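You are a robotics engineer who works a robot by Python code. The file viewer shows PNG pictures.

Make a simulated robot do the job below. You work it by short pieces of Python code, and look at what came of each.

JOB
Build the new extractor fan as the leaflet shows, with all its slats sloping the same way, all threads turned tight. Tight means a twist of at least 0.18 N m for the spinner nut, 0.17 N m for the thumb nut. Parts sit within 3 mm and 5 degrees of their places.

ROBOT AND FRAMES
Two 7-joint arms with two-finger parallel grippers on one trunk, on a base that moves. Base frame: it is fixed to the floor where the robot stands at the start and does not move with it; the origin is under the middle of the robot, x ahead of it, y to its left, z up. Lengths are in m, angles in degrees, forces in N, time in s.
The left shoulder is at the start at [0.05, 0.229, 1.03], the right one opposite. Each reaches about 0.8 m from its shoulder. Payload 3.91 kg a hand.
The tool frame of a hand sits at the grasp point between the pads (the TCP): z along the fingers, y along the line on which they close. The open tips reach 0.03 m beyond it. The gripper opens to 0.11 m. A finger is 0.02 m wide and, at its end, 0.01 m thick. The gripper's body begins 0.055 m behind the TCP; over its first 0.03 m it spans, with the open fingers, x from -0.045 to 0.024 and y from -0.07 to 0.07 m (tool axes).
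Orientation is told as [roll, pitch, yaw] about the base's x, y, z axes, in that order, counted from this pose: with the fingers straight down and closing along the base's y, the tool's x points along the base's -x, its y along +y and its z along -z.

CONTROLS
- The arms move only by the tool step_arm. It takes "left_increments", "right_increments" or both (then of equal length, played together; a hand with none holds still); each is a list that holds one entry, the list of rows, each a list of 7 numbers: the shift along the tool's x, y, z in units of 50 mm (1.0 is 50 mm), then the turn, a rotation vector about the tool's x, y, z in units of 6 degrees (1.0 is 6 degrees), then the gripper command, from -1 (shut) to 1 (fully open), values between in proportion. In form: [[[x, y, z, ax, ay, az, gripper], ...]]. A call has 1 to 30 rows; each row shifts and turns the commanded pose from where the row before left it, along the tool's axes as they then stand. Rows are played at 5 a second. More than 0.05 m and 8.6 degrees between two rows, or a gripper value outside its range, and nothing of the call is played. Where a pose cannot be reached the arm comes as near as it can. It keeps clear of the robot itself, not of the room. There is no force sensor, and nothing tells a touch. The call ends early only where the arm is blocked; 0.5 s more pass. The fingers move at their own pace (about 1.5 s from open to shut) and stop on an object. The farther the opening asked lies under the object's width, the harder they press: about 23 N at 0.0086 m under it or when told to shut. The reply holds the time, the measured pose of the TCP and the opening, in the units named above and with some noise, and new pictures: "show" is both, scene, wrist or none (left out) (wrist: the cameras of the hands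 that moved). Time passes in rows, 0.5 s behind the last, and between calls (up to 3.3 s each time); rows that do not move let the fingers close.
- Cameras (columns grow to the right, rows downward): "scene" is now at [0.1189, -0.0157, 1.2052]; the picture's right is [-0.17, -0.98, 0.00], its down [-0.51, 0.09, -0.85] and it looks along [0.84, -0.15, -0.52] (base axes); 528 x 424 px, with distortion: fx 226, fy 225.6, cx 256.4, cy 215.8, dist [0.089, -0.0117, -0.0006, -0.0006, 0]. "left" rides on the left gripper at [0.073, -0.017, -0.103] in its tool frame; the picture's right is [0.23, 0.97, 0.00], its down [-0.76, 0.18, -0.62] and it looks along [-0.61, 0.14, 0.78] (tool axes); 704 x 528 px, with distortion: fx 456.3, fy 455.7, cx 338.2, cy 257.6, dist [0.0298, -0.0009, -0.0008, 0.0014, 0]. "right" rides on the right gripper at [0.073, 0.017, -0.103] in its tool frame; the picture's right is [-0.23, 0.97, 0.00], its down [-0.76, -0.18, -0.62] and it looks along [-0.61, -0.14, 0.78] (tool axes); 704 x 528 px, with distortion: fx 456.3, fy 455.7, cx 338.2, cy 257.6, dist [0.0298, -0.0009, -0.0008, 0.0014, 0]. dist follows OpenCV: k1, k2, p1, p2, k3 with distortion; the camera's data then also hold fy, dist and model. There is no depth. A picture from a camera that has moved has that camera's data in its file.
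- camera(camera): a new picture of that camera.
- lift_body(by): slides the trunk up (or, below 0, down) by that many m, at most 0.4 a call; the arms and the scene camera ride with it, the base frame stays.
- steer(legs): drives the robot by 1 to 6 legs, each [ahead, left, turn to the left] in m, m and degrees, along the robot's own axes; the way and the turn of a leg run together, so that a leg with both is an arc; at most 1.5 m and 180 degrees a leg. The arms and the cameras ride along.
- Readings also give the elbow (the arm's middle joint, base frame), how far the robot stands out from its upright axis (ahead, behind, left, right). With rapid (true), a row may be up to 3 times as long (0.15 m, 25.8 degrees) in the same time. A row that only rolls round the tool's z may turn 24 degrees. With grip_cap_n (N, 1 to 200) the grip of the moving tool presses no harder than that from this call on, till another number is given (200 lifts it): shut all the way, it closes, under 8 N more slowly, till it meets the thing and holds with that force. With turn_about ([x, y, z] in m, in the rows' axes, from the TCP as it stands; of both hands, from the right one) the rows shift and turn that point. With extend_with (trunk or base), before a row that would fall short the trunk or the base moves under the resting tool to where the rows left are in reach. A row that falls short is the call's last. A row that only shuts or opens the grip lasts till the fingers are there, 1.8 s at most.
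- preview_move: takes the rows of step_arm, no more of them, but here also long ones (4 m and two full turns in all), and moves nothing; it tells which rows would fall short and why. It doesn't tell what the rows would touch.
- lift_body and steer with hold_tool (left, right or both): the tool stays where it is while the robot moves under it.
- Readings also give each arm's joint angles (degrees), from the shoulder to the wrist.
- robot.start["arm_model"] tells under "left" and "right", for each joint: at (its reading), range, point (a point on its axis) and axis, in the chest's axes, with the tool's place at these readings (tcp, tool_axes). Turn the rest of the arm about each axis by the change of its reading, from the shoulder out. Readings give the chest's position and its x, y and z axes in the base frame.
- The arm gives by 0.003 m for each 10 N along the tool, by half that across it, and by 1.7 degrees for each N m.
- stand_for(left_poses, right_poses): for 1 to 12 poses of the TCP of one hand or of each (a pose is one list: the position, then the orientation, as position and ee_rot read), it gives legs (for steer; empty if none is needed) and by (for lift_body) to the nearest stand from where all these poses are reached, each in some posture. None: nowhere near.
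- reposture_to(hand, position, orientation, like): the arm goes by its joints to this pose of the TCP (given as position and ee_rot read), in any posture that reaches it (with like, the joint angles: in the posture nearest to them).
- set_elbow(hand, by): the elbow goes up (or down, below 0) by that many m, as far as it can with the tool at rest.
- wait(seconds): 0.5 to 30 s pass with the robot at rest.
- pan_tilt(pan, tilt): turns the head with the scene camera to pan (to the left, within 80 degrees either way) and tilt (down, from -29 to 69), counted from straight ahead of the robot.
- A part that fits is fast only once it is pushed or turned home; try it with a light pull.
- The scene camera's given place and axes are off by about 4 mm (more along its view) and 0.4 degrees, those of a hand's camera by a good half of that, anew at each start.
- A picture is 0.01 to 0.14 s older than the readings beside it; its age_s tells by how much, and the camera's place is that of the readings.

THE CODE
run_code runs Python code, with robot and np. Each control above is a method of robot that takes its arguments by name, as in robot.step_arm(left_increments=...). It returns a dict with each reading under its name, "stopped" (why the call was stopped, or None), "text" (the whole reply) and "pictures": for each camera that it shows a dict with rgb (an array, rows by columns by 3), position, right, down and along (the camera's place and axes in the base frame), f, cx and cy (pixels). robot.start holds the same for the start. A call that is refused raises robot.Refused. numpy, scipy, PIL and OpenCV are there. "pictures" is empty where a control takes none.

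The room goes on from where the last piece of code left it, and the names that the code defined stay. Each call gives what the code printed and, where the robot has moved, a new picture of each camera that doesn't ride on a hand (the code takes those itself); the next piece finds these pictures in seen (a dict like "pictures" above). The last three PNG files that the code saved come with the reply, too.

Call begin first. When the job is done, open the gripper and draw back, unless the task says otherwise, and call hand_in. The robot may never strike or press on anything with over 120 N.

Request:
begin()

```text
The code runs in /workdir/runs/start0.
t: 0.0
left_position: [0.5022, 0.0721, 1.1559]
left_ee_rot: [0.0, 0.0, 0.0]
left_opening: 0.1099
left_joint angles: [125.8, 7.7, -92.0, 48.0, -64.0, 115.2, -134.5]
left_elbow: [0.3036, 0.2512, 1.2115]
right_position: [0.3749, -0.3014, 1.1738]
right_ee_rot: [0.0, 0.1, -0.1]
right_opening: 0.1098
right_joint angles: [-14.0, 137.8, 42.7, 87.0, -42.5, 107.5, -150.7]
right_elbow: [0.1219, -0.425, 1.257]
trunk travel left (down, up): [-0.25, 0.253]
robot x, y, heading: [0.0023, -0.0004, 0.2]
stands out: [0.55, 0.295, 0.314, 0.501]
chest position: [0.0001, 0.0007, 1.0296]
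chest axes: [[1.0, 0.0, 0.0], [0.0, 1.0, 0.0], [0.0, 0.0, 1.0]]
head pan, tilt: [-9.9, 31.4]
at 0 s; pictures: scene
```

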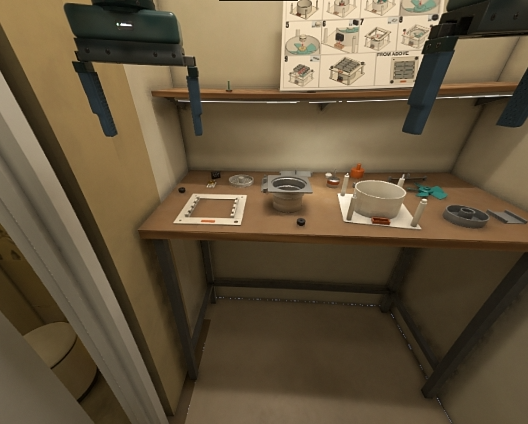

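```python
import json
def pr(d):
    for k,v in d.items():
        if k not in('pictures','text'): print(k,v)
pr(robot.start)
print(robot.start['pictures'].keys())
from PIL import Image
r=robot.pan_tilt(pan=-20,tilt=0)
p=r['pictures']['scene']; print({k:v for k,v in p.items() if k!='rgb'})
Image.fromarray(p['rgb']).resize((1056*1,848*1),Image.LANCZOS).save('a.png')
Image.fromarray(robot.camera(camera='left')['pictures']['left']['rgb']).save('l.png')
Image.fromarray(robot.camera(camera='right')['pictures']['right']['rgb']).save('r.png')
```

```text
stopped None
t 0.0
left_position [0.5022, 0.0721, 1.1559]
left_ee_rot [0.0, 0.0, 0.0]
left_opening 0.1099
left_joint angles [125.8, 7.7, -92.0, 48.0, -64.0, 115.2, -134.5]
left_elbow [0.3036, 0.2512, 1.2115]
right_position [0.3749, -0.3014, 1.1738]
right_ee_rot [0.0, 0.1, -0.1]
right_opening 0.1098
right_joint angles [-14.0, 137.8, 42.7, 87.0, -42.5, 107.5, -150.7]
right_elbow [0.1219, -0.425, 1.257]
trunk travel left (down, up) [-0.25, 0.253]
robot x, y, heading [0.0023, -0.0004, 0.2]
stands out [0.55, 0.295, 0.314, 0.501]
chest position [0.0001, 0.0007, 1.0296]
chest axes [[1.0, 0.0, 0.0], [0.0, 1.0, 0.0], [0.0, 0.0, 1.0]]
head pan, tilt [-9.9, 31.4]
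arm_model {'left': {'at': [125.76, 7.72, -91.97, 47.98, -64.02, 115.16, -134.46], 'range': [[-66.0, 170.0], [-23.0, 147.0], [-147.0, 147.0], [2.0, 144.0], [-164.0, 164.0], [-115.0, 115.0], [-172.0, 172.0]], 'point': [[0.05, 0.1646, 0.0], [0.05, 0.229, 0.0], [0.1248, 0.2415, 0.0539], [0.3018, 0.2508, 0.1806], [0.3729, 0.2041, 0.2293], [0.5023, 0.0723, 0.3161], [0.5023, 0.0723, 0.2611]], 'axis': [[0.0, -1.0, 0.0], [-0.5845, 0.0, 0.8114], [-0.8041, -0.1343, -0.5792], [0.5804, 0.034, -0.8136], [-0.634, 0.6459, -0.4253], [0.7136, 0.7005, -0.0001], [0.0, 0.0001, 1.0]], 'slides': [False, False, False, False, False, False, False], 'tcp': [0.5023, 0.0723, 0.1261], 'tool_axes': [[-1.0, -0.0001, 0.0], [-0.0001, 1.0, -0.0001], [0.0, -0.0001, -1.0]]}, 'right': {'at': [-14.03, 137.78, 42.66, 87.01, -42.46, 107.48, -150.69], 'range': [[-66.0, 170.0], [-23.0, 147.0], [-147.0, 147.0], [2.0, 144.0], [-164.0, 164.0], [-115.0, 115.0], [-172.0, 172.0]], 'point': [[0.05, -0.1646, 0.0], [0.05, -0.229, 0.0], [0.0667, -0.2915, 0.0668], [0.1221, -0.4273, 0.228], [0.2047, -0.3965, 0.2709], [0.3745, -0.3014, 0.3323], [0.3745, -0.3014, 0.2773]], 'axis': [[0.0, -1.0, 0.0], [-0.9702, 0.0, 0.2425], [0.1796, -0.672, 0.7185], [-0.5377, 0.5446, 0.6437], [0.8321, 0.4661, 0.3007], [-0.4887, 0.8725, -0.0003], [0.0005, 0.0, -1.0]], 'slides': [False, False, False, False, False, False, False], 'tcp': [0.3746, -0.3014, 0.1423], 'tool_axes': [[-1.0, 0.0011, -0.0005], [0.0011, 1.0, 0.0], [0.0005, 0.0, -1.0]]}}
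dict_keys(['scene', 'right', 'left'])
{'position': array([ 0.1151, -0.0311,  1.2562]), 'right': array([-0.3406, -0.9402,  0.    ]), 'down': array([-1.1e-03,  4.0e-04, -1.0e+00]), 'along': array([ 0.9402, -0.3406, -0.0012]), 'f': 226.0, 'cx': 256.4, 'cy': 215.8, 'fy': 225.6, 'dist': array([ 0.089 , -0.0117, -0.0006, -0.0006,  0.    ]), 'model': 'radial', 'age_s': 0.091}
at 1 s; pictures: scene, a.png, l.png, r.png
```

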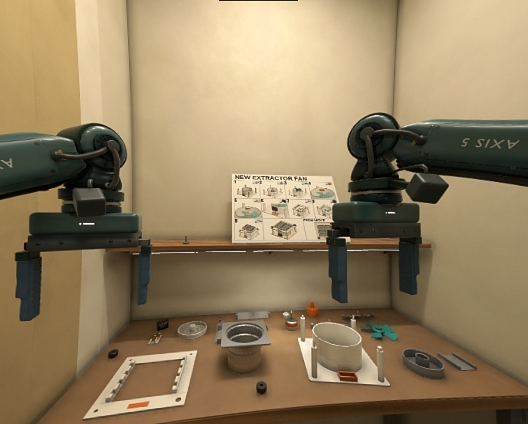

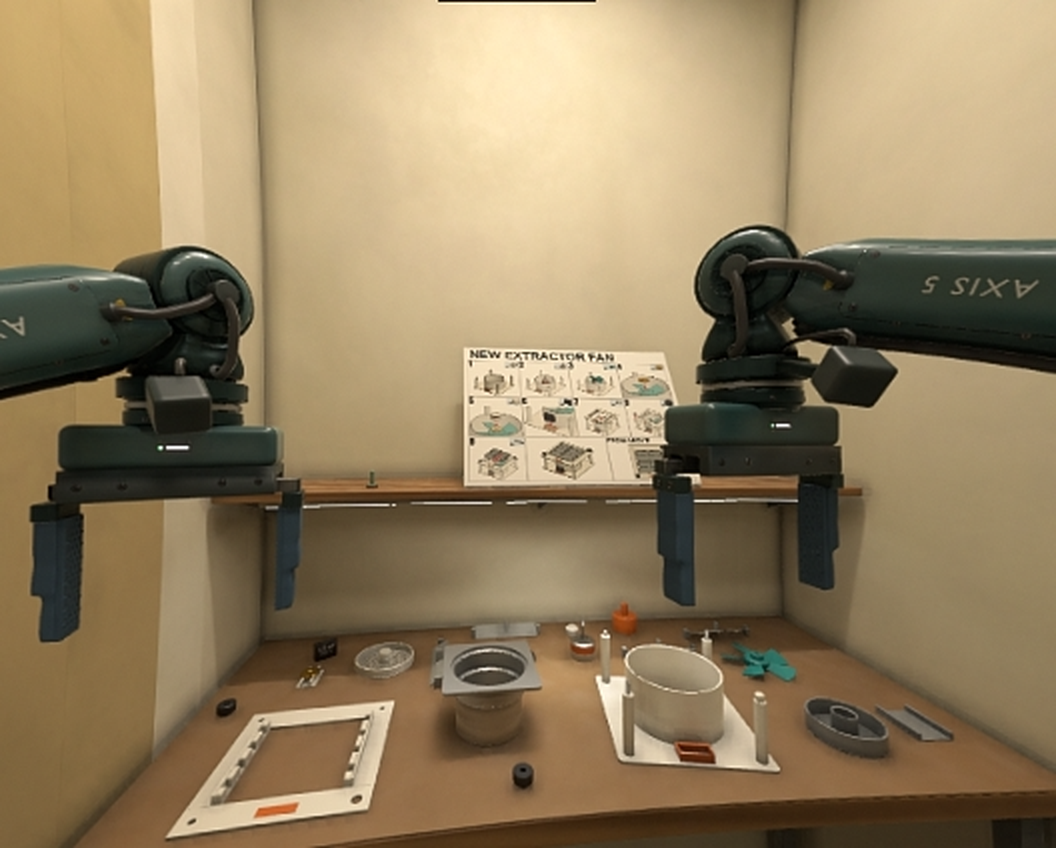

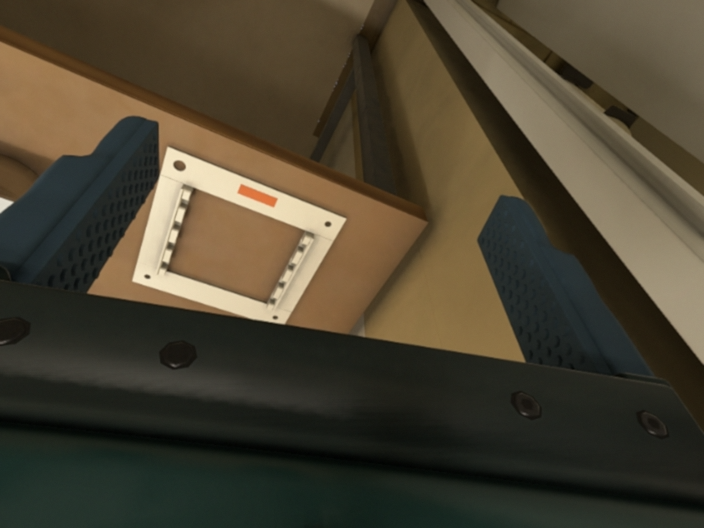

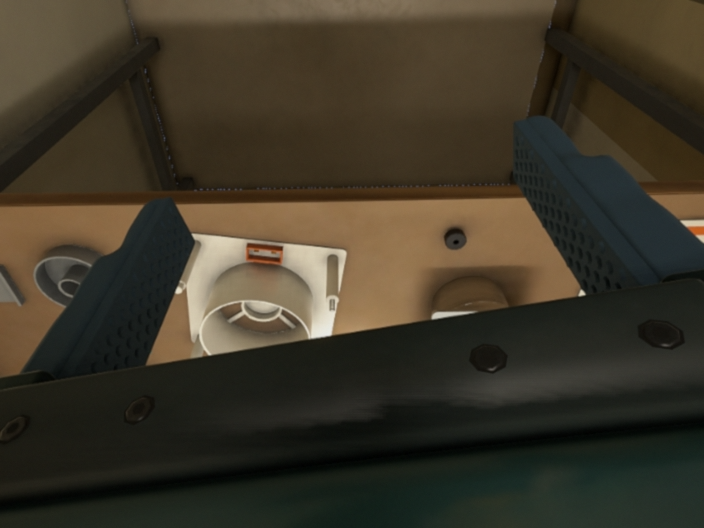

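```python
import cv2, os, pickle
src = r'''
import numpy as np, cv2, time
from PIL import Image, ImageDraw
from scipy.spatial.transform import Rotation as Rot
R0=np.diag([-1.,1,-1])
def RM(rpy): return Rot.from_euler('xyz',rpy,degrees=True).as_matrix()@R0
def RPY(R): return Rot.from_matrix(R@R0.T).as_euler('xyz',degrees=True)
def K(p): return np.array([[p['f'],0,p['cx']],[0,p['fy'],p['cy']],[0,0,1.]])
def CR(p): return np.array([p['right'],p['down'],p['along']],float).T
def ray(p,u,v):
    x=cv2.undistortPointsIter(np.array([[[u,v]]],float),K(p),np.array(p['dist'],float),None,None,(3,50,1e-9))[0,0]
    d=CR(p)@np.array([x[0],x[1],1.]); return np.array(p['position'],float),d/np.linalg.norm(d)
def onz(p,u,v,z):
    o,d=ray(p,u,v); return o+d*(z-o[2])/d[2]
def proj(p,X):
    X=np.atleast_2d(np.array(X,float)); Xc=(X-np.array(p['position']))@CR(p)
    uv,_=cv2.projectPoints(Xc,np.zeros(3),np.zeros(3),K(p),np.array(p['dist'],float))
    return uv[:,0,:] if len(X)>1 else uv[0,0]
def tri(*obs):
    A=np.zeros((3,3));b=np.zeros(3);L=[]
    for p,u,v in obs:
        o,d=ray(p,u,v);M=np.eye(3)-np.outer(d,d);A+=M;b+=M@o;L.append((o,M))
    X=np.linalg.solve(A,b)
    return X,[round(float(np.linalg.norm(M@(X-o)))*1000,1) for o,M in L]
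def save(p,name,box=None,s=1,grid=None,flip=False):
    im=Image.fromarray(p['rgb'] if isinstance(p,dict) else p)
    x0=y0=0
    if box is not None:
        box=[int(b) for b in box]; im=im.crop(box); x0,y0=box[:2]
    if s!=1: im=im.resize((int(im.width*s),int(im.height*s)),Image.BICUBIC)
    if flip: im=im.rotate(180)
    if grid:
        d=ImageDraw.Draw(im)
        for x in range((x0//grid+1)*grid,x0+int(im.width/s),grid):
            X=(x-x0+.5)*s; d.line([X,0,X,7],fill=(255,255,0)); d.text((X+2,6),str(x),fill=(255,255,0))
            for y in range((y0//grid+1)*grid,y0+int(im.height/s),grid):
                Y=(y-y0+.5)*s; d.line([X-2,Y,X+2,Y],fill=(0,255,255)); d.line([X,Y-2,X,Y+2],fill=(0,255,255))
        for y in range((y0//grid+1)*grid,y0+int(im.height/s),grid):
            Y=(y-y0+.5)*s; d.line([0,Y,7,Y],fill=(255,255,0)); d.text((8,Y-5),str(y),fill=(255,255,0))
    if name: im.save(name)
    return im
np.set_printoptions(precision=4,suppress=True)
'''
open('h.py','w').write(src); exec(src)
s0=robot.start['pictures']['scene']; s1=seen['scene']
L0=robot.start['pictures']['left']; Rr=robot.start['pictures']['right']
save(s0,'a.png',box=(130,60,528,260),s=3,grid=20)
# black knob at the front of the bench
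print(tri((s0,300.5,221),(Rr,455.5,238)))
print(tri((s0,208,220.5),(L0,258,196)))
```

```text
(array([ 0.6208, -0.2276,  0.8651]), [0.8, 0.8])
(array([0.6844, 0.0278, 0.8537]), [1.4, 1.4])
at 1 s; pictures: a.png
```

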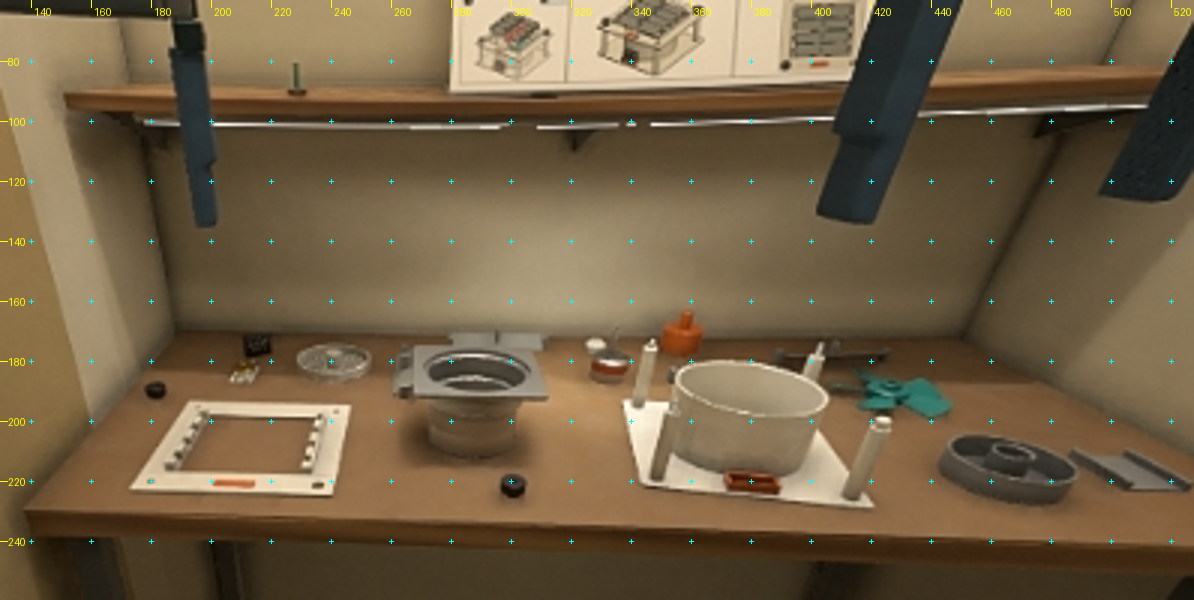

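```python
for n,(u,v) in dict(fl=(139,229),fr=(525,241),bl=(188,170),br=(451,172),frame=(214,207),duct=(288,205),base=(385,210),ring=(466,220),imp=(430,192),orange=(357,175),mot=(333,184),clear=(240,181),blk=(215,176),knob=(181,189),slat=(508,216),sl2=(295,175),sl3=(408,179)).items():
    print(n,onz(s0,u,v,0.85))
print(tri((s0,228,90),(s1,186,243)))
print(tri((s0,279,90),(s1,232,243)))
save(s1,'a.png',box=(100,150,440,270),s=3,grid=20)
```

```text
fl [0.6797 0.2075 0.85  ]
fr [ 0.4687 -0.724   0.85  ]
bl [1.1309 0.1156 0.85  ]
br [ 0.8941 -0.96    0.85  ]
frame [0.7698 0.0086 0.85  ]
duct [ 0.7418 -0.2297  0.85  ]
base [ 0.6581 -0.5109  0.85  ]
ring [ 0.57   -0.6835  0.85  ]
imp [ 0.7446 -0.7356  0.85  ]
orange [ 0.943  -0.5869  0.85  ]
mot [ 0.8746 -0.449   0.85  ]
clear [ 0.9696 -0.0977  0.85  ]
blk [ 1.0405 -0.0001  0.85  ]
knob [0.9285 0.1254 0.85  ]
slat [ 0.5697 -0.8073  0.85  ]
sl2 [ 0.9936 -0.3358  0.85  ]
sl3 [ 0.8632 -0.7501  0.85  ]
(array([ 0.9004, -0.0684,  1.1657]), [0.8, 0.8])
(array([ 0.8221, -0.2032,  1.1686]), [1.1, 1.1])
at 1 s; pictures: a.png
```

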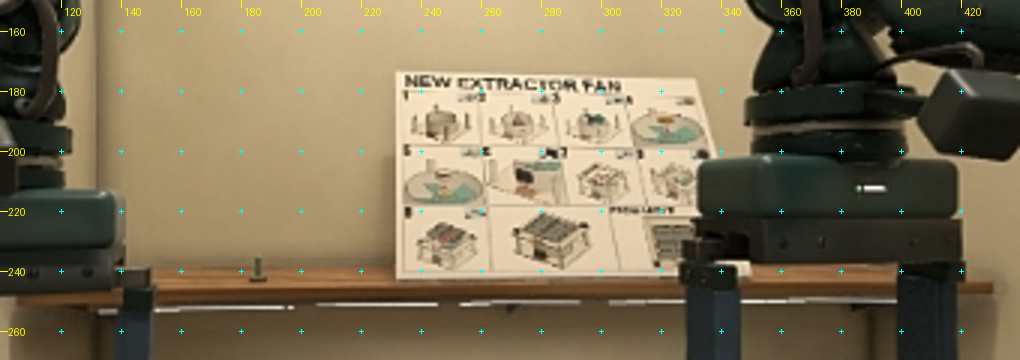

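```python
A=robot.pan_tilt(pan=55,tilt=40)['pictures']['scene']
B_=robot.pan_tilt(pan=-70,tilt=40)['pictures']['scene']
C=robot.pan_tilt(pan=-13,tilt=65)['pictures']['scene']
save(A,'a.png',s=1.6,grid=40);save(B_,'b.png',s=1.6,grid=40);save(C,'c.png',s=1.6,grid=40)
```

```text
at 7 s; pictures: scene, a.png, b.png, c.png
```

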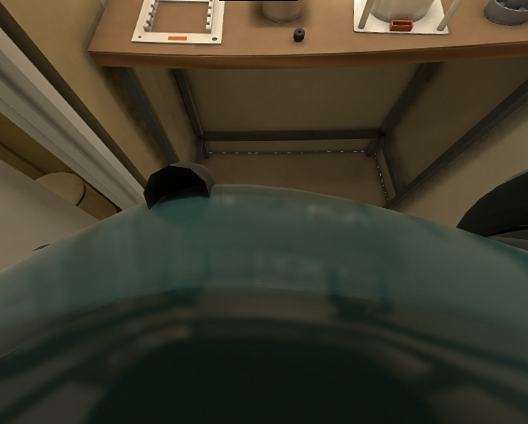

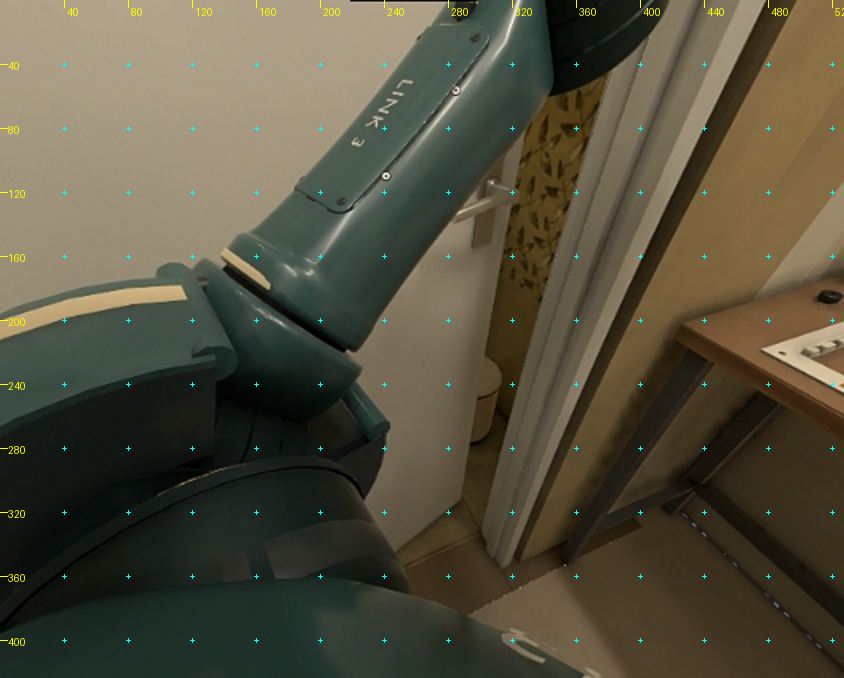

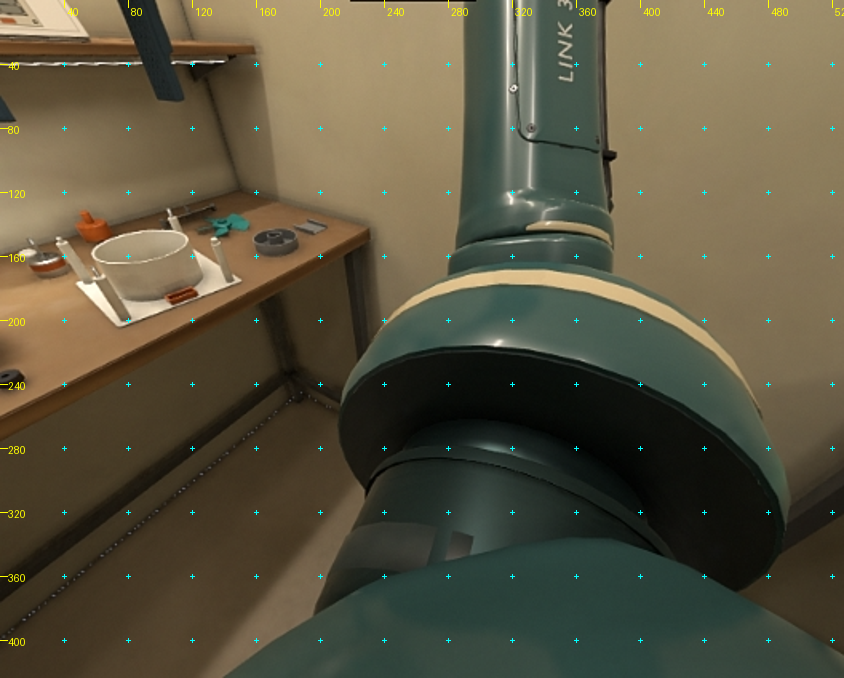

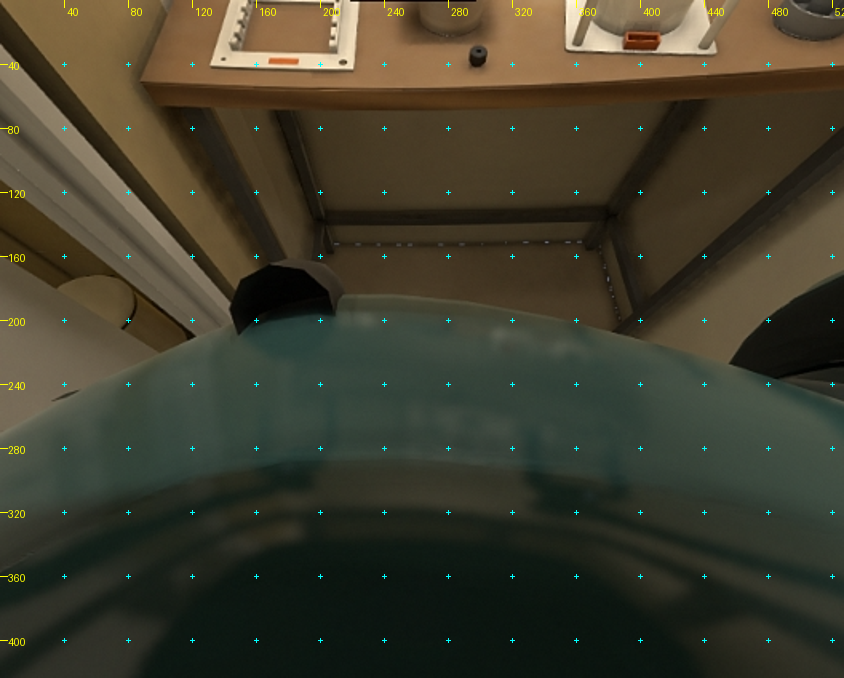

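```python
src2 = r'''
TH=-12.8
W=Rot.from_euler('z',TH,degrees=True).as_matrix()   # bench -> base
ST={}
def P(p):
    q=dict(p)
    for k in('position','right','down','along'): q[k]=W.T@np.array(p[k],float)
    return q
def upd(r):
    for k,v in r.items():
        if k not in('pictures','text'): ST[k]=v
    if r.get('stopped'): print('STOPPED:',r['stopped'])
    return r
def pose(h): return W.T@np.array(ST[h+'_position']), W.T@RM(ST[h+'_ee_rot'])
def st(h=None):
    for a in ([h] if h else ['left','right']):
        p,R=pose(a); print(a,p,RPY(R).round(1),'open',ST[a+'_opening'],'J',ST[a+'_joint angles'],'elb',(W.T@np.array(ST[a+'_elbow'])).round(3))
    if not h:
        b=ST['robot x, y, heading']; print('base',(W.T@np.array([b[0],b[1],0]))[:2],round(b[2]-TH,1),'chest z',ST['chest position'][2],'out',ST['stands out'])
PICS=[]
def cam(c):
    r=upd(robot.camera(camera=c)); p=P(r['pictures'][c]); p['cam']=c
    if c!='scene': p['tcp']=pose(c); p['open']=ST[c+'_opening']
    p['id']=len(PICS); PICS.append(p); return p
def head(pan,tilt):
    upd(robot.pan_tilt(pan=pan,tilt=tilt)); return cam('scene')
GR={'left':1.,'right':1.}
def g_of(w): return float(np.clip(w/0.11*2-1,-1,1))
def rows_between(p0,R0_,p1,R1,g,step=0.03,astep=7.,nmin=1):
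    rv=Rot.from_matrix(R0_.T@R1).as_rotvec()
    n=max(nmin,int(np.ceil(np.linalg.norm(p1-p0)/step-1e-9)),int(np.ceil(np.degrees(np.linalg.norm(rv))/astep-1e-9)))
    rows=[];R=R0_.copy();dR=Rot.from_rotvec(rv/n).as_matrix()
    for i in range(n):
        d=R.T@((p1-p0)/n)
        rows.append([*map(float,d/0.05),*map(float,np.degrees(rv/n)/6),float(g)]); R=R@dR
    return rows
'''
open('h2.py','w').write(src2); exec(src2)
upd(robot.wait(seconds=0.5)); st()
a=P(A);b=P(B_);c=P(C)
print('door frame foot',onz(a,312,354,0),onz(a,325,350,0),'leg',onz(a,354,353,0),'door',onz(a,288,313,0),onz(a,248,345,0))
print('corner l',onz(a,425,202,.85),'corner r',onz(b,231,142,.85),onz(b,172,126,.85),onz(b,150,119,.85),'floor r',onz(b,500,335,0),onz(b,527,310,0))
print(robot.preview_move(left_increments=[[[0,0,0,0,0,0,1]]])['text'])
```

```text
left [0.4737 0.1816 1.1559] [ 0.   0.  12.8] open 0.1099 J [125.8, 7.7, -92.0, 48.0, -64.0, 115.2, -134.5] elb [0.24  0.312 1.212]
right [ 0.4324 -0.2109  1.1738] [ 0.   0.1 12.7] open 0.1098 J [-14.0, 137.8, 42.7, 87.0, -42.5, 107.5, -150.7] elb [ 0.213 -0.387  1.257]
base [0.0023 0.0001] 13.0 chest z 1.0296 out [0.55, 0.295, 0.314, 0.501]
door frame foot [0.4605 0.3758 0.    ] [0.5266 0.3676 0.    ] leg [0.644  0.3098 0.    ] door [0.4501 0.5855 0.    ] [0.1972 0.5221 0.    ]
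corner l [0.6157 0.356  0.85  ] corner r [ 0.6147 -0.7238  0.85  ] [ 0.9254 -0.7167  0.85  ] [ 1.0706 -0.7214  0.85  ] floor r [-0.6126 -1.1455  0.    ] [-0.735  -1.3803  0.    ]
every row is in reach
at 8 s; pictures: scene
```

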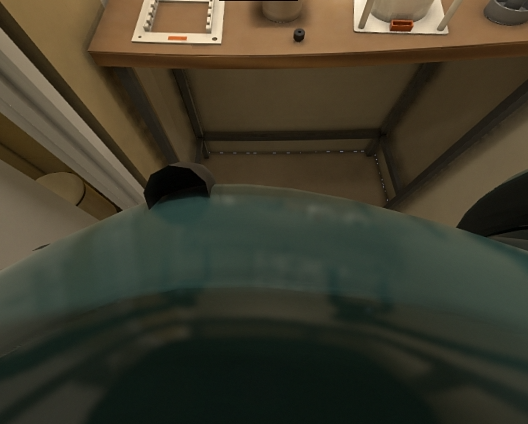

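```python
src3 = r'''
def base():
    b=ST['robot x, y, heading']; return np.r_[(W.T@np.array([b[0],b[1],0]))[:2],b[2]-TH]
def drive(x,y,hd=0,**kw):
    b=base(); d=np.array([x,y])-b[:2]; t=np.radians(hd-b[2]); a=np.radians(b[2])
    d=np.array([[np.cos(a),np.sin(a)],[-np.sin(a),np.cos(a)]])@d
    if abs(t)>1e-4:
        M=np.array([[np.sin(t),-(1-np.cos(t))],[1-np.cos(t),np.sin(t)]])/t; d=np.linalg.solve(M,d)
    r=upd(robot.steer(legs=[[float(d[0]),float(d[1]),float(np.degrees(t))]],**kw)); return r
def toR(o): 
    o=np.array(o,float); return o if o.shape==(3,3) else RM(o)
def play(h,rows,**kw):
    r=None
    for i in range(0,len(rows),30):
        r=upd(robot.step_arm(**{h+'_increments':[rows[i:i+30]]},show='none',**kw))
        if r.get('stopped') or 'short' in r['text']:
            print(r['text'][:500]); break
    return r
def path(h,wps,step=0.03,astep=7.,start=None):
    p,R=start if start is not None else pose(h); rows=[]
    for w in wps:
        p1=p if w[0] is None else np.array(w[0],float); R1=R if len(w)<2 or w[1] is None else toR(w[1])
        rows+=rows_between(p,R,p1,R1,GR[h],step,astep); p,R=p1,R1
    return rows,p,R
def prev(h,*wps):
    rows,p,R=path(h,wps,step=0.25,astep=45)
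    t=robot.preview_move(**{h+'_increments':[rows]})['text']; print('preview:',t); return t
def go(h,p=None,o=None,step=0.03,astep=7.,check=True,via=(),quiet=False,**kw):
    wps=list(via)+[(p,o)]
    rows,p1,R1=path(h,wps,step,astep)
    if check:
        r2=rows if len(rows)<=30 else path(h,wps,step=0.15,astep=30)[0]
        t=robot.preview_move(**{h+'_increments':[r2]})['text']
        if 'every row is in reach' not in t: raise RuntimeError('preview: '+t)
    r=play(h,rows,**kw)
    q,Q=pose(h); e=(q-p1)*1000; ea=np.degrees(Rot.from_matrix(Q@R1.T).as_rotvec())
    if not quiet: print(h,q,RPY(Q).round(1),'err',e.round(1),ea.round(1),'open',ST[h+'_opening'],'J',ST[h+'_joint angles'],'elb',(W.T@np.array(ST[h+'_elbow'])).round(2))
    return r
def grip(h,w,cap=None,n=1):
    GR[h]=g_of(w); kw={} if cap is None else {'grip_cap_n':cap}
    r=play(h,[[0,0,0,0,0,0,GR[h]]]*n,**kw); print(h,'opening',ST[h+'_opening']); return r
'''
open('h3.py','w').write(src3); exec(src3)
r=drive(0.12,-0.184,0); print(r['text']); st()
r=upd(robot.lift_body(by=0.12)); st()
p=head(0,20); save(p,'a.png',s=2,grid=40)
```

```text
t: 10.1
left_position: [0.5792, -0.2496, 1.1572]
left_ee_rot: [0.0, 0.0, -13.0]
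left_opening: 0.1099
left_joint angles: [125.8, 7.7, -92.0, 47.9, -64.0, 115.2, -134.5]
left_elbow: [0.425, -0.0333, 1.2092]
right_position: [0.3697, -0.5849, 1.1724]
right_ee_rot: [0.1, -0.1, -13.1]
right_opening: 0.1098
right_joint angles: [-14.0, 137.7, 42.7, 87.0, -42.4, 107.5, -150.7]
right_elbow: [0.0943, -0.6519, 1.2567]
trunk travel left (down, up): [-0.25, 0.253]
robot x, y, heading: [0.0785, -0.2037, -13.1]
stands out: [0.55, 0.295, 0.313, 0.502]
chest position: [0.0733, -0.2083, 1.0297]
chest axes: [[0.9743, -0.2252, 0.0001], [0.2252, 0.9743, 0.0009], [-0.0003, -0.0009, 1.0]]
head pan, tilt: [-13.0, 64.9]
left [ 0.6201 -0.1151  1.1572] [ 0.   0.  -0.2] open 0.1099 J [125.8, 7.7, -92.0, 47.9, -64.0, 115.2, -134.5] elb [0.422 0.062 1.209]
right [ 0.4901 -0.4885  1.1724] [ 0.1 -0.1 -0.3] open 0.1098 J [-14.0, 137.7, 42.7, 87.0, -42.4, 107.5, -150.7] elb [ 0.236 -0.615  1.257]
base [ 0.1217 -0.1812] -0.3 chest z 1.0297 out [0.55, 0.295, 0.313, 0.502]
left [ 0.6189 -0.1142  1.2757] [-0.1  0.1 -0.1] open 0.1099 J [125.8, 7.7, -92.1, 48.1, -63.8, 115.1, -134.4] elb [0.42  0.065 1.33 ]
right [ 0.4909 -0.4874  1.2902] [ 0.  -0.1 -0.3] open 0.1098 J [-14.1, 137.7, 42.8, 87.1, -42.5, 107.5, -150.5] elb [ 0.239 -0.609  1.377]
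base [ 0.1215 -0.1808] -0.3 chest z 1.1493 out [0.55, 0.295, 0.315, 0.502]
at 14 s; pictures: scene, a.png
```

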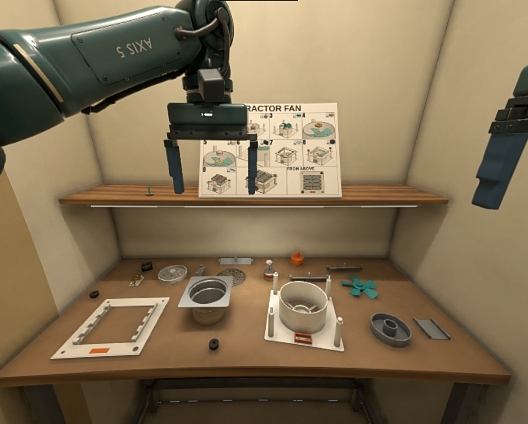

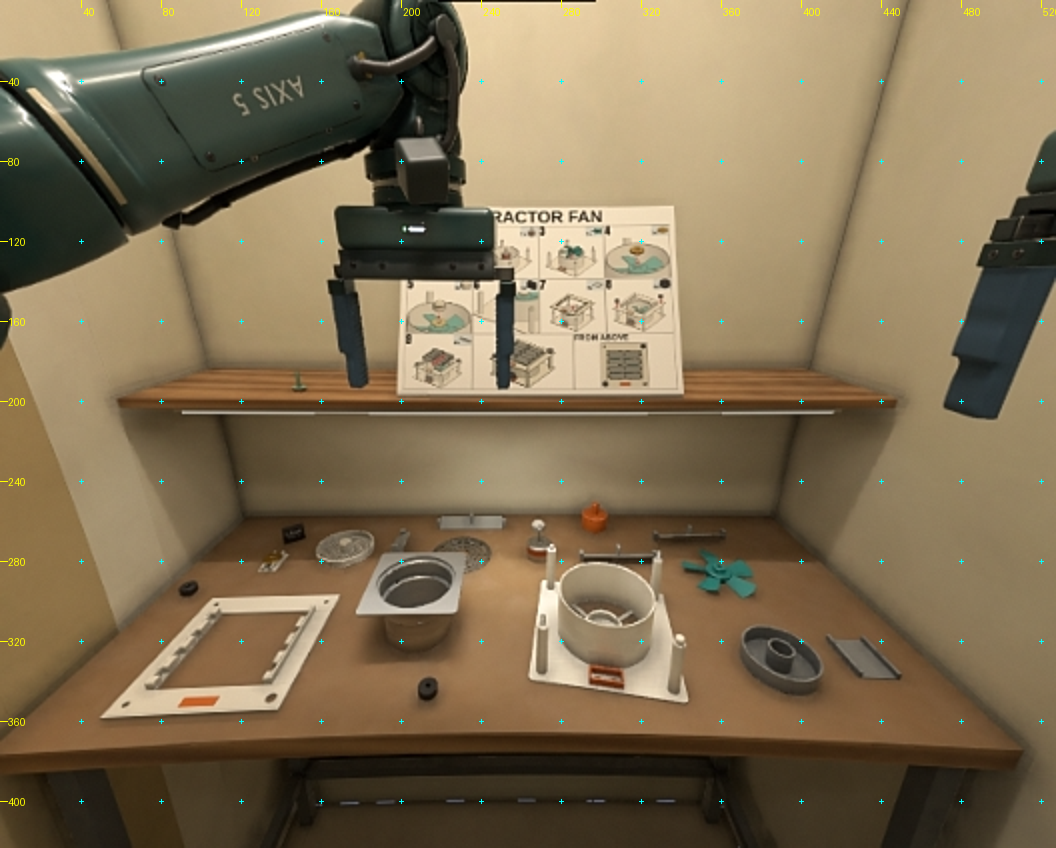

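```python
S2=p; a0=P(s0); a1=P(s1)
print('leaflet bl',tri((a0,279.5,90),(a1,232,242.5),(S2,198.5,197)))
print('leaflet br',tri((a1,349,242),(S2,342,197)))
print('leaflet tr',tri((a1,331,175.5),(S2,337,103)))
print('shelf l',tri((a0,151,91),(a1,104,248),(S2,59,200)))
print('shelf r',tri((a1,430,243.5),(S2,448,200)))
print('pin',tri((a0,228,90),(a1,186,242.5),(S2,149,195)))
```

```text
leaflet bl (array([ 0.8867, -0.018 ,  1.1659]), [1.0, 0.8, 0.4])
leaflet br (array([ 0.9151, -0.4488,  1.1578]), [0.9, 0.9])
leaflet tr (array([ 1.0436, -0.44  ,  1.4254]), [1.1, 1.1])
shelf l (array([0.8789, 0.3597, 1.1578]), [3.1, 3.9, 1.6])
shelf r (array([ 0.8784, -0.7243,  1.1558]), [0.1, 0.1])
pin (array([0.9168, 0.1365, 1.1641]), [1.1, 0.4, 1.2])
at 14 s; pictures: none, as the robot has not moved
```

```python
src4 = r'''
CAMP={'left':np.array([0.073,-0.017,-0.103]),'right':np.array([0.073,0.017,-0.103])}
def lookpose(h,target,dist,o,ang=24):
    R=toR(o); a=np.radians(ang)
    d=np.array([-np.sin(a),0,np.cos(a)])
    c=CAMP[h].copy(); c[1]=0
    return np.array(target)-R@(c+dist*d),R
def rect(p,org,ex,ey,w,h,res):
    # picture of a plane: org top-left, ex right, ey down
    xs=(np.arange(int(w/res))+.5)*res; ys=(np.arange(int(h/res))+.5)*res
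    X=np.array(org)[None,None]+xs[None,:,None]*np.array(ex)+ys[:,None,None]*np.array(ey)
    uv=proj(p,X.reshape(-1,3)).reshape(len(ys),len(xs),2).astype(np.float32)
    return cv2.remap(p['rgb'],uv[...,0],uv[...,1],cv2.INTER_CUBIC)
'''
open('h4.py','w').write(src4); exec(src4)
t,R=lookpose('left',[0.945,-0.14,1.31],0.3,[0,-45,0]); print(t)
go('left',t,R)
p=cam('left'); save(p,'a.png',s=1.5,flip=True)
```

```text
[ 0.7894 -0.14    1.3963]
Traceback (most recent call last):
  File "code8", line 18, in <module>
    go('left',t,R)
    ~~^^^^^^^^^^^^
RuntimeError: preview: left hand would fall short: row 5, 6, 7, 8 (row 5: joint 4 at its end (1 is at the shoulder); short by 0.028 m and 6.0 degrees; the last pose is in reach with the trunk moved by 0.1 m; with extend_with the robot looks for a place from which the rows are in reach)
at 14 s; pictures: scene
```

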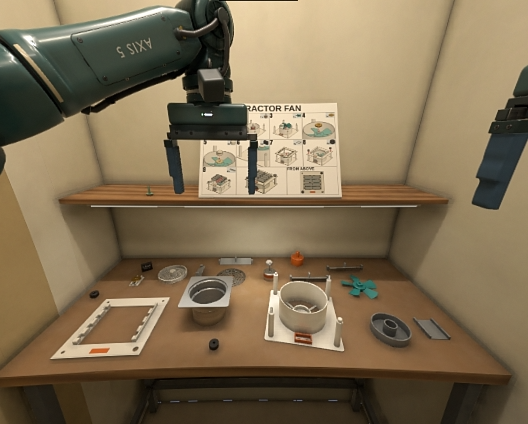

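```python
src5 = r'''
from scipy.optimize import least_squares
AM=robot.start['arm_model']
def fk_chest(h,q):
    m=AM[h]; R=np.eye(3); t=np.zeros(3); pts=[]
    for i in range(7):
        pt=np.array(m['point'][i]); ax=np.array(m['axis'][i]); ax=ax/np.linalg.norm(ax)
        pts.append(R@pt+t)
        Ri=Rot.from_rotvec(ax*np.radians(q[i]-m['at'][i])).as_matrix()
        t=t+R@(pt-Ri@pt); R=R@Ri
    return R@np.array(m['tcp'])+t, R@np.array(m['tool_axes']).T, np.array(pts)
def chest():
    return W.T@np.array(ST['chest position']), W.T@np.array(ST['chest axes']).T
def fk(h,q,ch=None):
    c,C=ch if ch is not None else chest(); p,R,pts=fk_chest(h,q); return c+C@p,C@R,c+pts@C.T
def ik(h,p,o,q0,elb=None,ch=None,we=0.02):
    R=toR(o); rg=np.array(AM[h]['range']); lo=rg[:,0]+3; hi=rg[:,1]-3
    def f(q):
        a,A,pts=fk(h,q,ch)
        r=[(a-p)*10,Rot.from_matrix(A@R.T).as_rotvec()*2,(q-q0)*1e-5]
        if elb is not None: r.append((pts[3]-elb)*we*10)
        return np.concatenate(r)
    s=least_squares(f,np.clip(q0,lo+.1,hi-.1),bounds=(lo,hi),x_scale=30)
    a,A,pts=fk(h,s.x,ch)
    return s.x,np.linalg.norm(a-p),np.degrees(np.linalg.norm(Rot.from_matrix(A@R.T).as_rotvec())),pts
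def J(h): return np.array(ST[h+'_joint angles'])
def allik(h,p,o,elb,n=14,ch=None):
    rg=np.array(AM[h]['range']); rs=np.random.RandomState(0); out=[]
    for i in range(n):
        q,e,a,pts=ik(h,np.array(p),o,rs.uniform(rg[:,0],rg[:,1]),np.array(elb),ch)
        if e<0.003 and a<1.5 and not any(np.abs(q-x[0]).max()<10 for x in out): out.append((q,pts[3]))
    for q,e in out: print(q.round(0),e.round(2))
    return out
def repost(h,p,o,like=None):
    R=toR(o); kw={} if like is None else {'like':[float(x) for x in like]}
    r=upd(robot.reposture_to(hand=h,position=[float(x) for x in W@np.array(p,float)],orientation=[float(x) for x in RPY(W@R)],**kw)); st(h); return r
'''
open('h5.py','w').write(src5); exec(src5)
for h in('left','right'): print(fk(h,J(h))[0],pose(h)[0],fk(h,J(h))[2][3])
upd(robot.lift_body(by=0.12)); st()
allik('right',[0.55,-0.42,1.12],[0,0,0],[0.25,-0.48,1.05]);print()
allik('left',[0.55,0.05,1.12],[0,0,0],[0.25,0.11,1.05]);
```

```text
[ 0.6185 -0.1142  1.2761] [ 0.6187 -0.1142  1.2762] [0.4186 0.0653 1.3306]
[ 0.4898 -0.4864  1.2922] [ 0.4906 -0.4874  1.2932] [ 0.2375 -0.612   1.3774]
left [ 0.62   -0.1138  1.3956] [-0.1  0.  -0.2] open 0.1099 J [125.9, 7.4, -92.0, 47.2, -64.0, 115.5, -134.8] elb [0.421 0.064 1.448]
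right [ 0.491  -0.4878  1.4118] [ 0.  -0.1 -0.3] open 0.1098 J [-14.1, 138.1, 42.7, 86.4, -42.3, 107.8, -150.9] elb [ 0.237 -0.611  1.496]
base [ 0.1165 -0.1826] -0.4 chest z 1.2672 out [0.551, 0.295, 0.312, 0.5]
[  69.   49.  -55.  109.  -98.  112. -125.] [ 0.37 -0.64  1.2 ]
[ -63.  129.   64.  109.  -76.   81. -127.] [ 0.35 -0.64  1.35]
[  69.   49.  -55.  109.   82. -112.   55.] [ 0.37 -0.64  1.2 ]

[  69.   49.  -55.  109.  -97.  112. -125.] [0.37 0.27 1.2 ]
[ -63.  128.   64.  109.  -76.   81. -127.] [0.36 0.28 1.35]
[  69.   49.  -55.  109.   83. -112.   55.] [0.37 0.27 1.2 ]
at 16 s; pictures: scene
```

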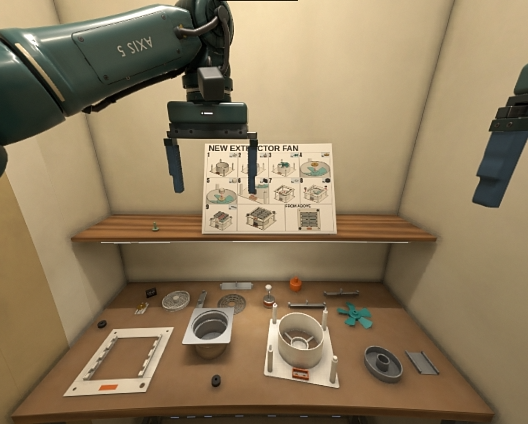

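```python
drive(0.12,-0.04,0); st()
o=allik('right',[0.52,-0.30,1.05],[0,-30,0],[0.2,-0.3,1.0])
```

```text
left [0.6219 0.0311 1.3955] [0. 0. 0.] open 0.1099 J [126.0, 7.4, -92.0, 47.2, -64.0, 115.5, -134.8] elb [0.419 0.208 1.45 ]
right [ 0.4948 -0.342   1.4128] [-0.  -0.1  0. ] open 0.1098 J [-14.0, 138.1, 42.7, 86.4, -42.3, 107.9, -150.9] elb [ 0.245 -0.466  1.494]
base [ 0.1186 -0.0373] 0.0 chest z 1.2679 out [0.551, 0.295, 0.313, 0.5]
[  11.   26.   -4.  137. -155.  112. -156.] [ 0.24 -0.41  1.  ]
[-63. 112.  47. 137.  53. -62.  79.] [ 0.29 -0.55  1.32]
[  11.   26.   -4.  137.   25. -112.   24.] [ 0.24 -0.41  1.  ]
[ -63.  112.   47.  137. -127.   62. -101.] [ 0.29 -0.55  1.32]
at 18 s; pictures: scene
```

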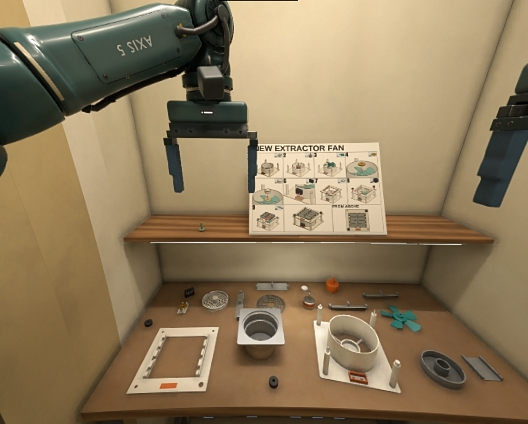

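```python
def simj(h,q1,n=8):
    q0=J(h)
    for s in np.linspace(0,1,n+1):
        p,R,pts=fk(h,q0+(np.array(q1)-q0)*s); print(round(s,2),'tcp',p.round(2),'wrist',pts[5].round(2),'elb',pts[3].round(2))
q,e,a,pts=ik('right',np.array([0.58,-0.30,1.08]),[0,-30,0],np.array([11,26,-4,137,25,-112,24.]),np.array([0.25,-0.38,1.0])); print(q,e,a)
simj('right',q); qr=q
q,e,a,pts=ik('left',np.array([0.62,0.1,1.12]),[0,-35,0],np.array([11,26,-4,137,25,-112,24.]),np.array([0.25,0.2,1.0])); print(q,e,a)
simj('left',q); ql=q
```

```text
[  26.0556   28.661   -10.3225  124.9116   29.6201 -112.       25.8585] 5.311074429744641e-05 0.022288616563993995
0.0 tcp [ 0.49 -0.34  1.41] wrist [ 0.49 -0.34  1.6 ] elb [ 0.24 -0.47  1.5 ]
0.12 tcp [ 0.54 -0.34  1.41] wrist [ 0.48 -0.43  1.56] elb [ 0.21 -0.52  1.45]
0.25 tcp [ 0.58 -0.35  1.43] wrist [ 0.47 -0.49  1.5 ] elb [ 0.2  -0.56  1.39]
0.38 tcp [ 0.61 -0.41  1.46] wrist [ 0.46 -0.53  1.43] elb [ 0.19 -0.58  1.31]
0.5 tcp [ 0.63 -0.49  1.43] wrist [ 0.46 -0.53  1.36] elb [ 0.19 -0.58  1.24]
0.62 tcp [ 0.65 -0.53  1.35] wrist [ 0.47 -0.5   1.3 ] elb [ 0.21 -0.56  1.17]
0.75 tcp [ 0.66 -0.51  1.23] wrist [ 0.48 -0.44  1.26] elb [ 0.24 -0.53  1.11]
0.88 tcp [ 0.64 -0.42  1.13] wrist [ 0.49 -0.37  1.24] elb [ 0.27 -0.48  1.06]
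1.0 tcp [ 0.58 -0.3   1.08] wrist [ 0.48 -0.3   1.24] elb [ 0.31 -0.42  1.03]
[  45.5474   20.7491  -34.3288  116.9193   24.9647 -112.       42.8135] 0.00014618991841422403 0.06281963482120677
0.0 tcp [0.62 0.03 1.4 ] wrist [0.62 0.03 1.59] elb [0.42 0.21 1.45]
0.12 tcp [ 0.63 -0.08  1.36] wrist [0.63 0.01 1.52] elb [0.45 0.22 1.4 ]
0.25 tcp [ 0.62 -0.17  1.38] wrist [0.63 0.   1.46] elb [0.46 0.23 1.36]
0.38 tcp [ 0.63 -0.19  1.43] wrist [0.62 0.   1.42] elb [0.47 0.24 1.31]
0.5 tcp [ 0.67 -0.15  1.46] wrist [0.61 0.01 1.38] elb [0.47 0.25 1.25]
0.62 tcp [ 0.73 -0.09  1.42] wrist [0.59 0.02 1.35] elb [0.46 0.26 1.2 ]
0.75 tcp [ 0.75 -0.02  1.33] wrist [0.56 0.04 1.32] elb [0.45 0.27 1.16]
0.88 tcp [0.71 0.04 1.21] wrist [0.54 0.07 1.3 ] elb [0.42 0.28 1.11]
1.0 tcp [0.62 0.1  1.12] wrist [0.51 0.1  1.28] elb [0.39 0.29 1.07]
at 18 s; pictures: none, as the robot has not moved
```

```python
repost('right',[0.58,-0.30,1.08],[0,-30,0],qr)
drive(0.12,-0.16,0)
repost('left',[0.62,-0.02,1.12],[0,-35,0],ql); st()
```

```text
right [ 0.5804 -0.2985  1.0807] [ -0.2 -29.9   0.2] open 0.1098 J [35.3, 48.4, -28.0, 125.0, 45.0, -99.4, 43.8] elb [ 0.307 -0.494  1.102]
left [ 0.6212 -0.0203  1.1194] [ -0.1 -35.2  -0.1] open 0.1099 J [56.6, 32.6, -48.8, 117.6, 38.8, -103.9, 56.7] elb [0.402 0.22  1.128]
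left [ 0.6212 -0.0203  1.1194] [ -0.1 -35.2  -0.1] open 0.1099 J [56.6, 32.6, -48.8, 117.6, 38.8, -103.9, 56.7] elb [0.402 0.22  1.128]
right [ 0.5819 -0.4216  1.0804] [  0.2 -30.    0. ] open 0.1098 J [35.0, 48.5, -27.6, 125.0, 45.4, -99.0, 43.7] elb [ 0.305 -0.619  1.104]
base [ 0.12   -0.1641] 0.1 chest z 1.2665 out [0.525, 0.295, 0.454, 0.529]
at 31 s; pictures: scene
```

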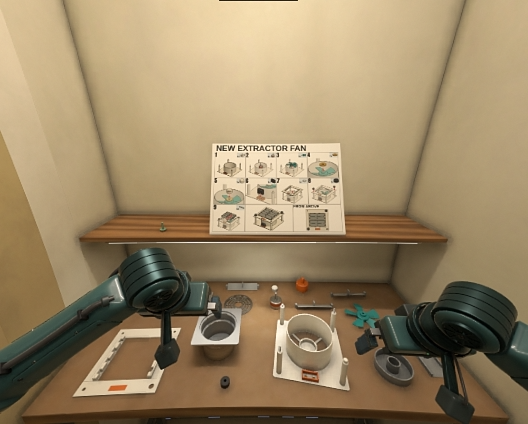

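```python
upd(robot.set_elbow(hand='right',by=-0.08)); st('right')
t,R=lookpose('left',[0.945,-0.14,1.31],0.3,[0,-55,0]); print(t)
go('left',t,R,via=[([0.66,-0.08,1.28],[0,-50,0])])
p=cam('left'); save(p,'a.png',s=1.5,flip=True)
```

```text
right [ 0.5818 -0.4217  1.0804] [  0.3 -30.    0. ] open 0.1098 J [26.1, 27.4, -9.4, 125.0, 29.0, -113.0, 24.8] elb [ 0.31  -0.531  1.026]
[ 0.7768 -0.14    1.368 ]
left [ 0.7784 -0.1403  1.3673] [ -0.1 -54.6   0.4] err [ 1.7 -0.3 -0.7] [-0.1  0.4  0.3] open 0.1099 J [96.5, 2.6, -55.0, 63.2, 34.3, -89.0, 45.4] elb [0.48 0.06 1.31]
at 35 s; pictures: scene, a.png
```

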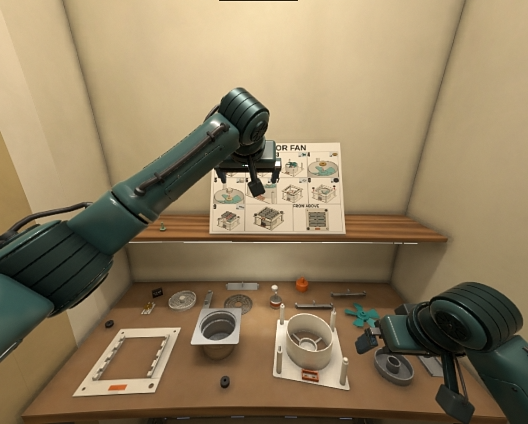

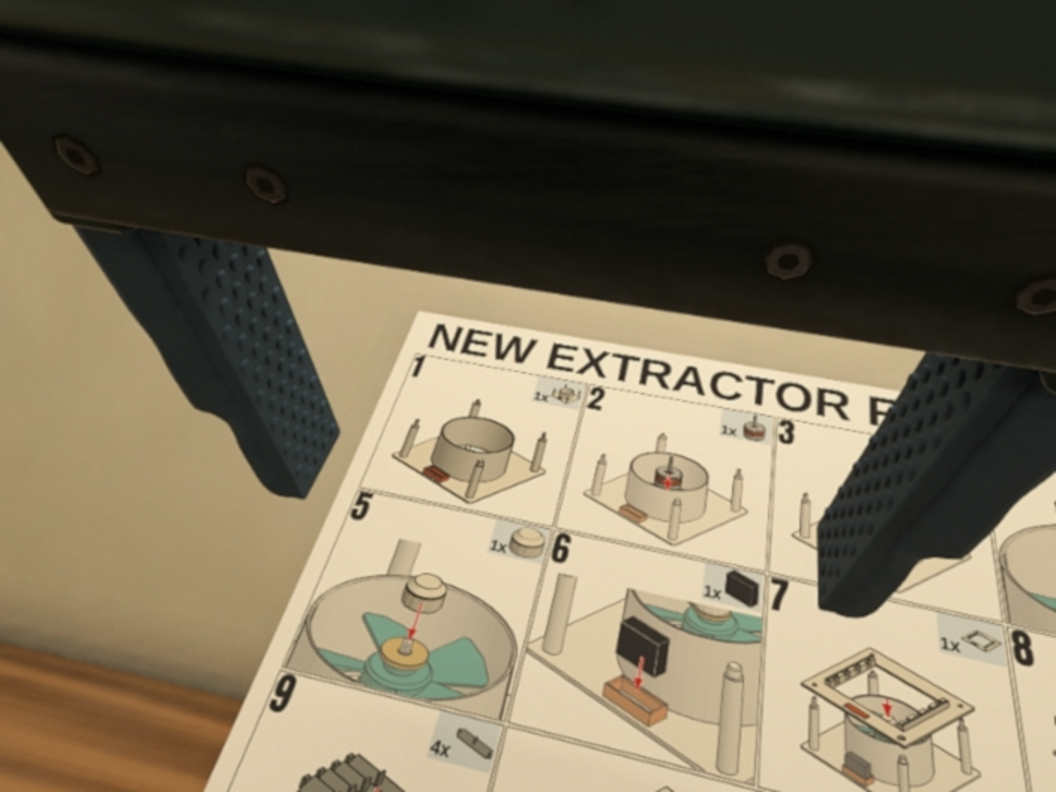

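```python
tl,e=tri((p,425,319.5),(a1,232,173.5),(P(seen['scene']),212.5,143)); print(tl,e)
bl=np.array([0.888,-0.018,1.164])
ey=(bl-tl); ey[1]=0; Hh=np.linalg.norm(ey); ey/=Hh; ex=np.array([0,-1.,0]); print(ey,Hh)
go('left',[0.62,-0.14,1.33],[0,-55,0])
drive(0.24,-0.16,0); st()
def leaf(u,v,dist=0.22,pit=-42):
    tg=tl+ex*u+ey*v
    t,R=lookpose('left',tg,dist,[0,pit,0],ang=22)
    n=np.cross(ex,ey); n=n*np.sign(-n[0]); tip=t+0.03*R[:,2]; cl=(tip-tl)@n
    print('clear',cl,tip)
    assert cl>0.05
    go('left',t,R); return cam('left')
LP={}
for k,(u,v) in {'a':(0.11,0.08),'b':(0.31,0.08)}.items():
    LP[k]=leaf(u,v,0.24,-50)
    save(LP[k],k+'.png',box=(60,0,660,350),s=2.2,flip=True)
```

```text
[ 1.0257 -0.0198  1.4239] [1.7, 0.8, 1.9]
[-0.468   0.     -0.8837] 0.29412804269844434
left [ 0.6195 -0.1386  1.3285] [  0.4 -55.5  -0.2] err [-0.5  1.4 -1.5] [ 0.2 -0.5  0.1] open 0.1099 J [92.6, 14.3, -60.4, 107.4, 41.6, -110.7, 69.6] elb [0.47 0.13 1.29]
left [ 0.7383 -0.1349  1.3286] [  0.4 -55.4  -0.2] open 0.1099 J [92.6, 14.2, -60.3, 107.2, 41.7, -110.8, 69.4] elb [0.596 0.129 1.291]
right [ 0.7005 -0.4193  1.0804] [  0.2 -30.1  -0.1] open 0.1098 J [25.6, 27.6, -9.6, 124.9, 28.8, -112.4, 24.9] elb [ 0.428 -0.529  1.028]
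base [ 0.2399 -0.1596] 0.1 chest z 1.2701 out [0.528, 0.295, 0.351, 0.436]
clear 0.09107913964631932 [ 0.9088 -0.1298  1.3978]
left [ 0.8866 -0.1318  1.4187] [  0.  -49.9  -0.1] err [ 0.9 -2.   1.6] [ 0.   0.1 -0.1] open 0.1099 J [108.4, 2.6, -62.5, 53.8, 50.2, -89.5, 43.4] elb [0.58 0.07 1.38]
clear 0.09107913964631932 [ 0.9088 -0.3298  1.3978]
Traceback (most recent call last):
  File "code14", line 16, in <module>
    LP[k]=leaf(u,v,0.24,-50)
          ~~~~^^^^^^^^^^^^^^
  File "code14", line 13, in leaf
    go('left',t,R); return cam('left')
    ~~^^^^^^^^^^^^
RuntimeError: preview: left hand would fall short: row 4, 5, 6, 7 (row 4: the arm would meet the robot's body; short by 0.004 m and 0.0 degrees; no clear posture reaches the last pose from here; it does with the base 0.071 m ahead and -0.071 to the left; with extend_with the robot looks for a place from which the rows are in reach)
at 40 s; pictures: scene, a.png
```

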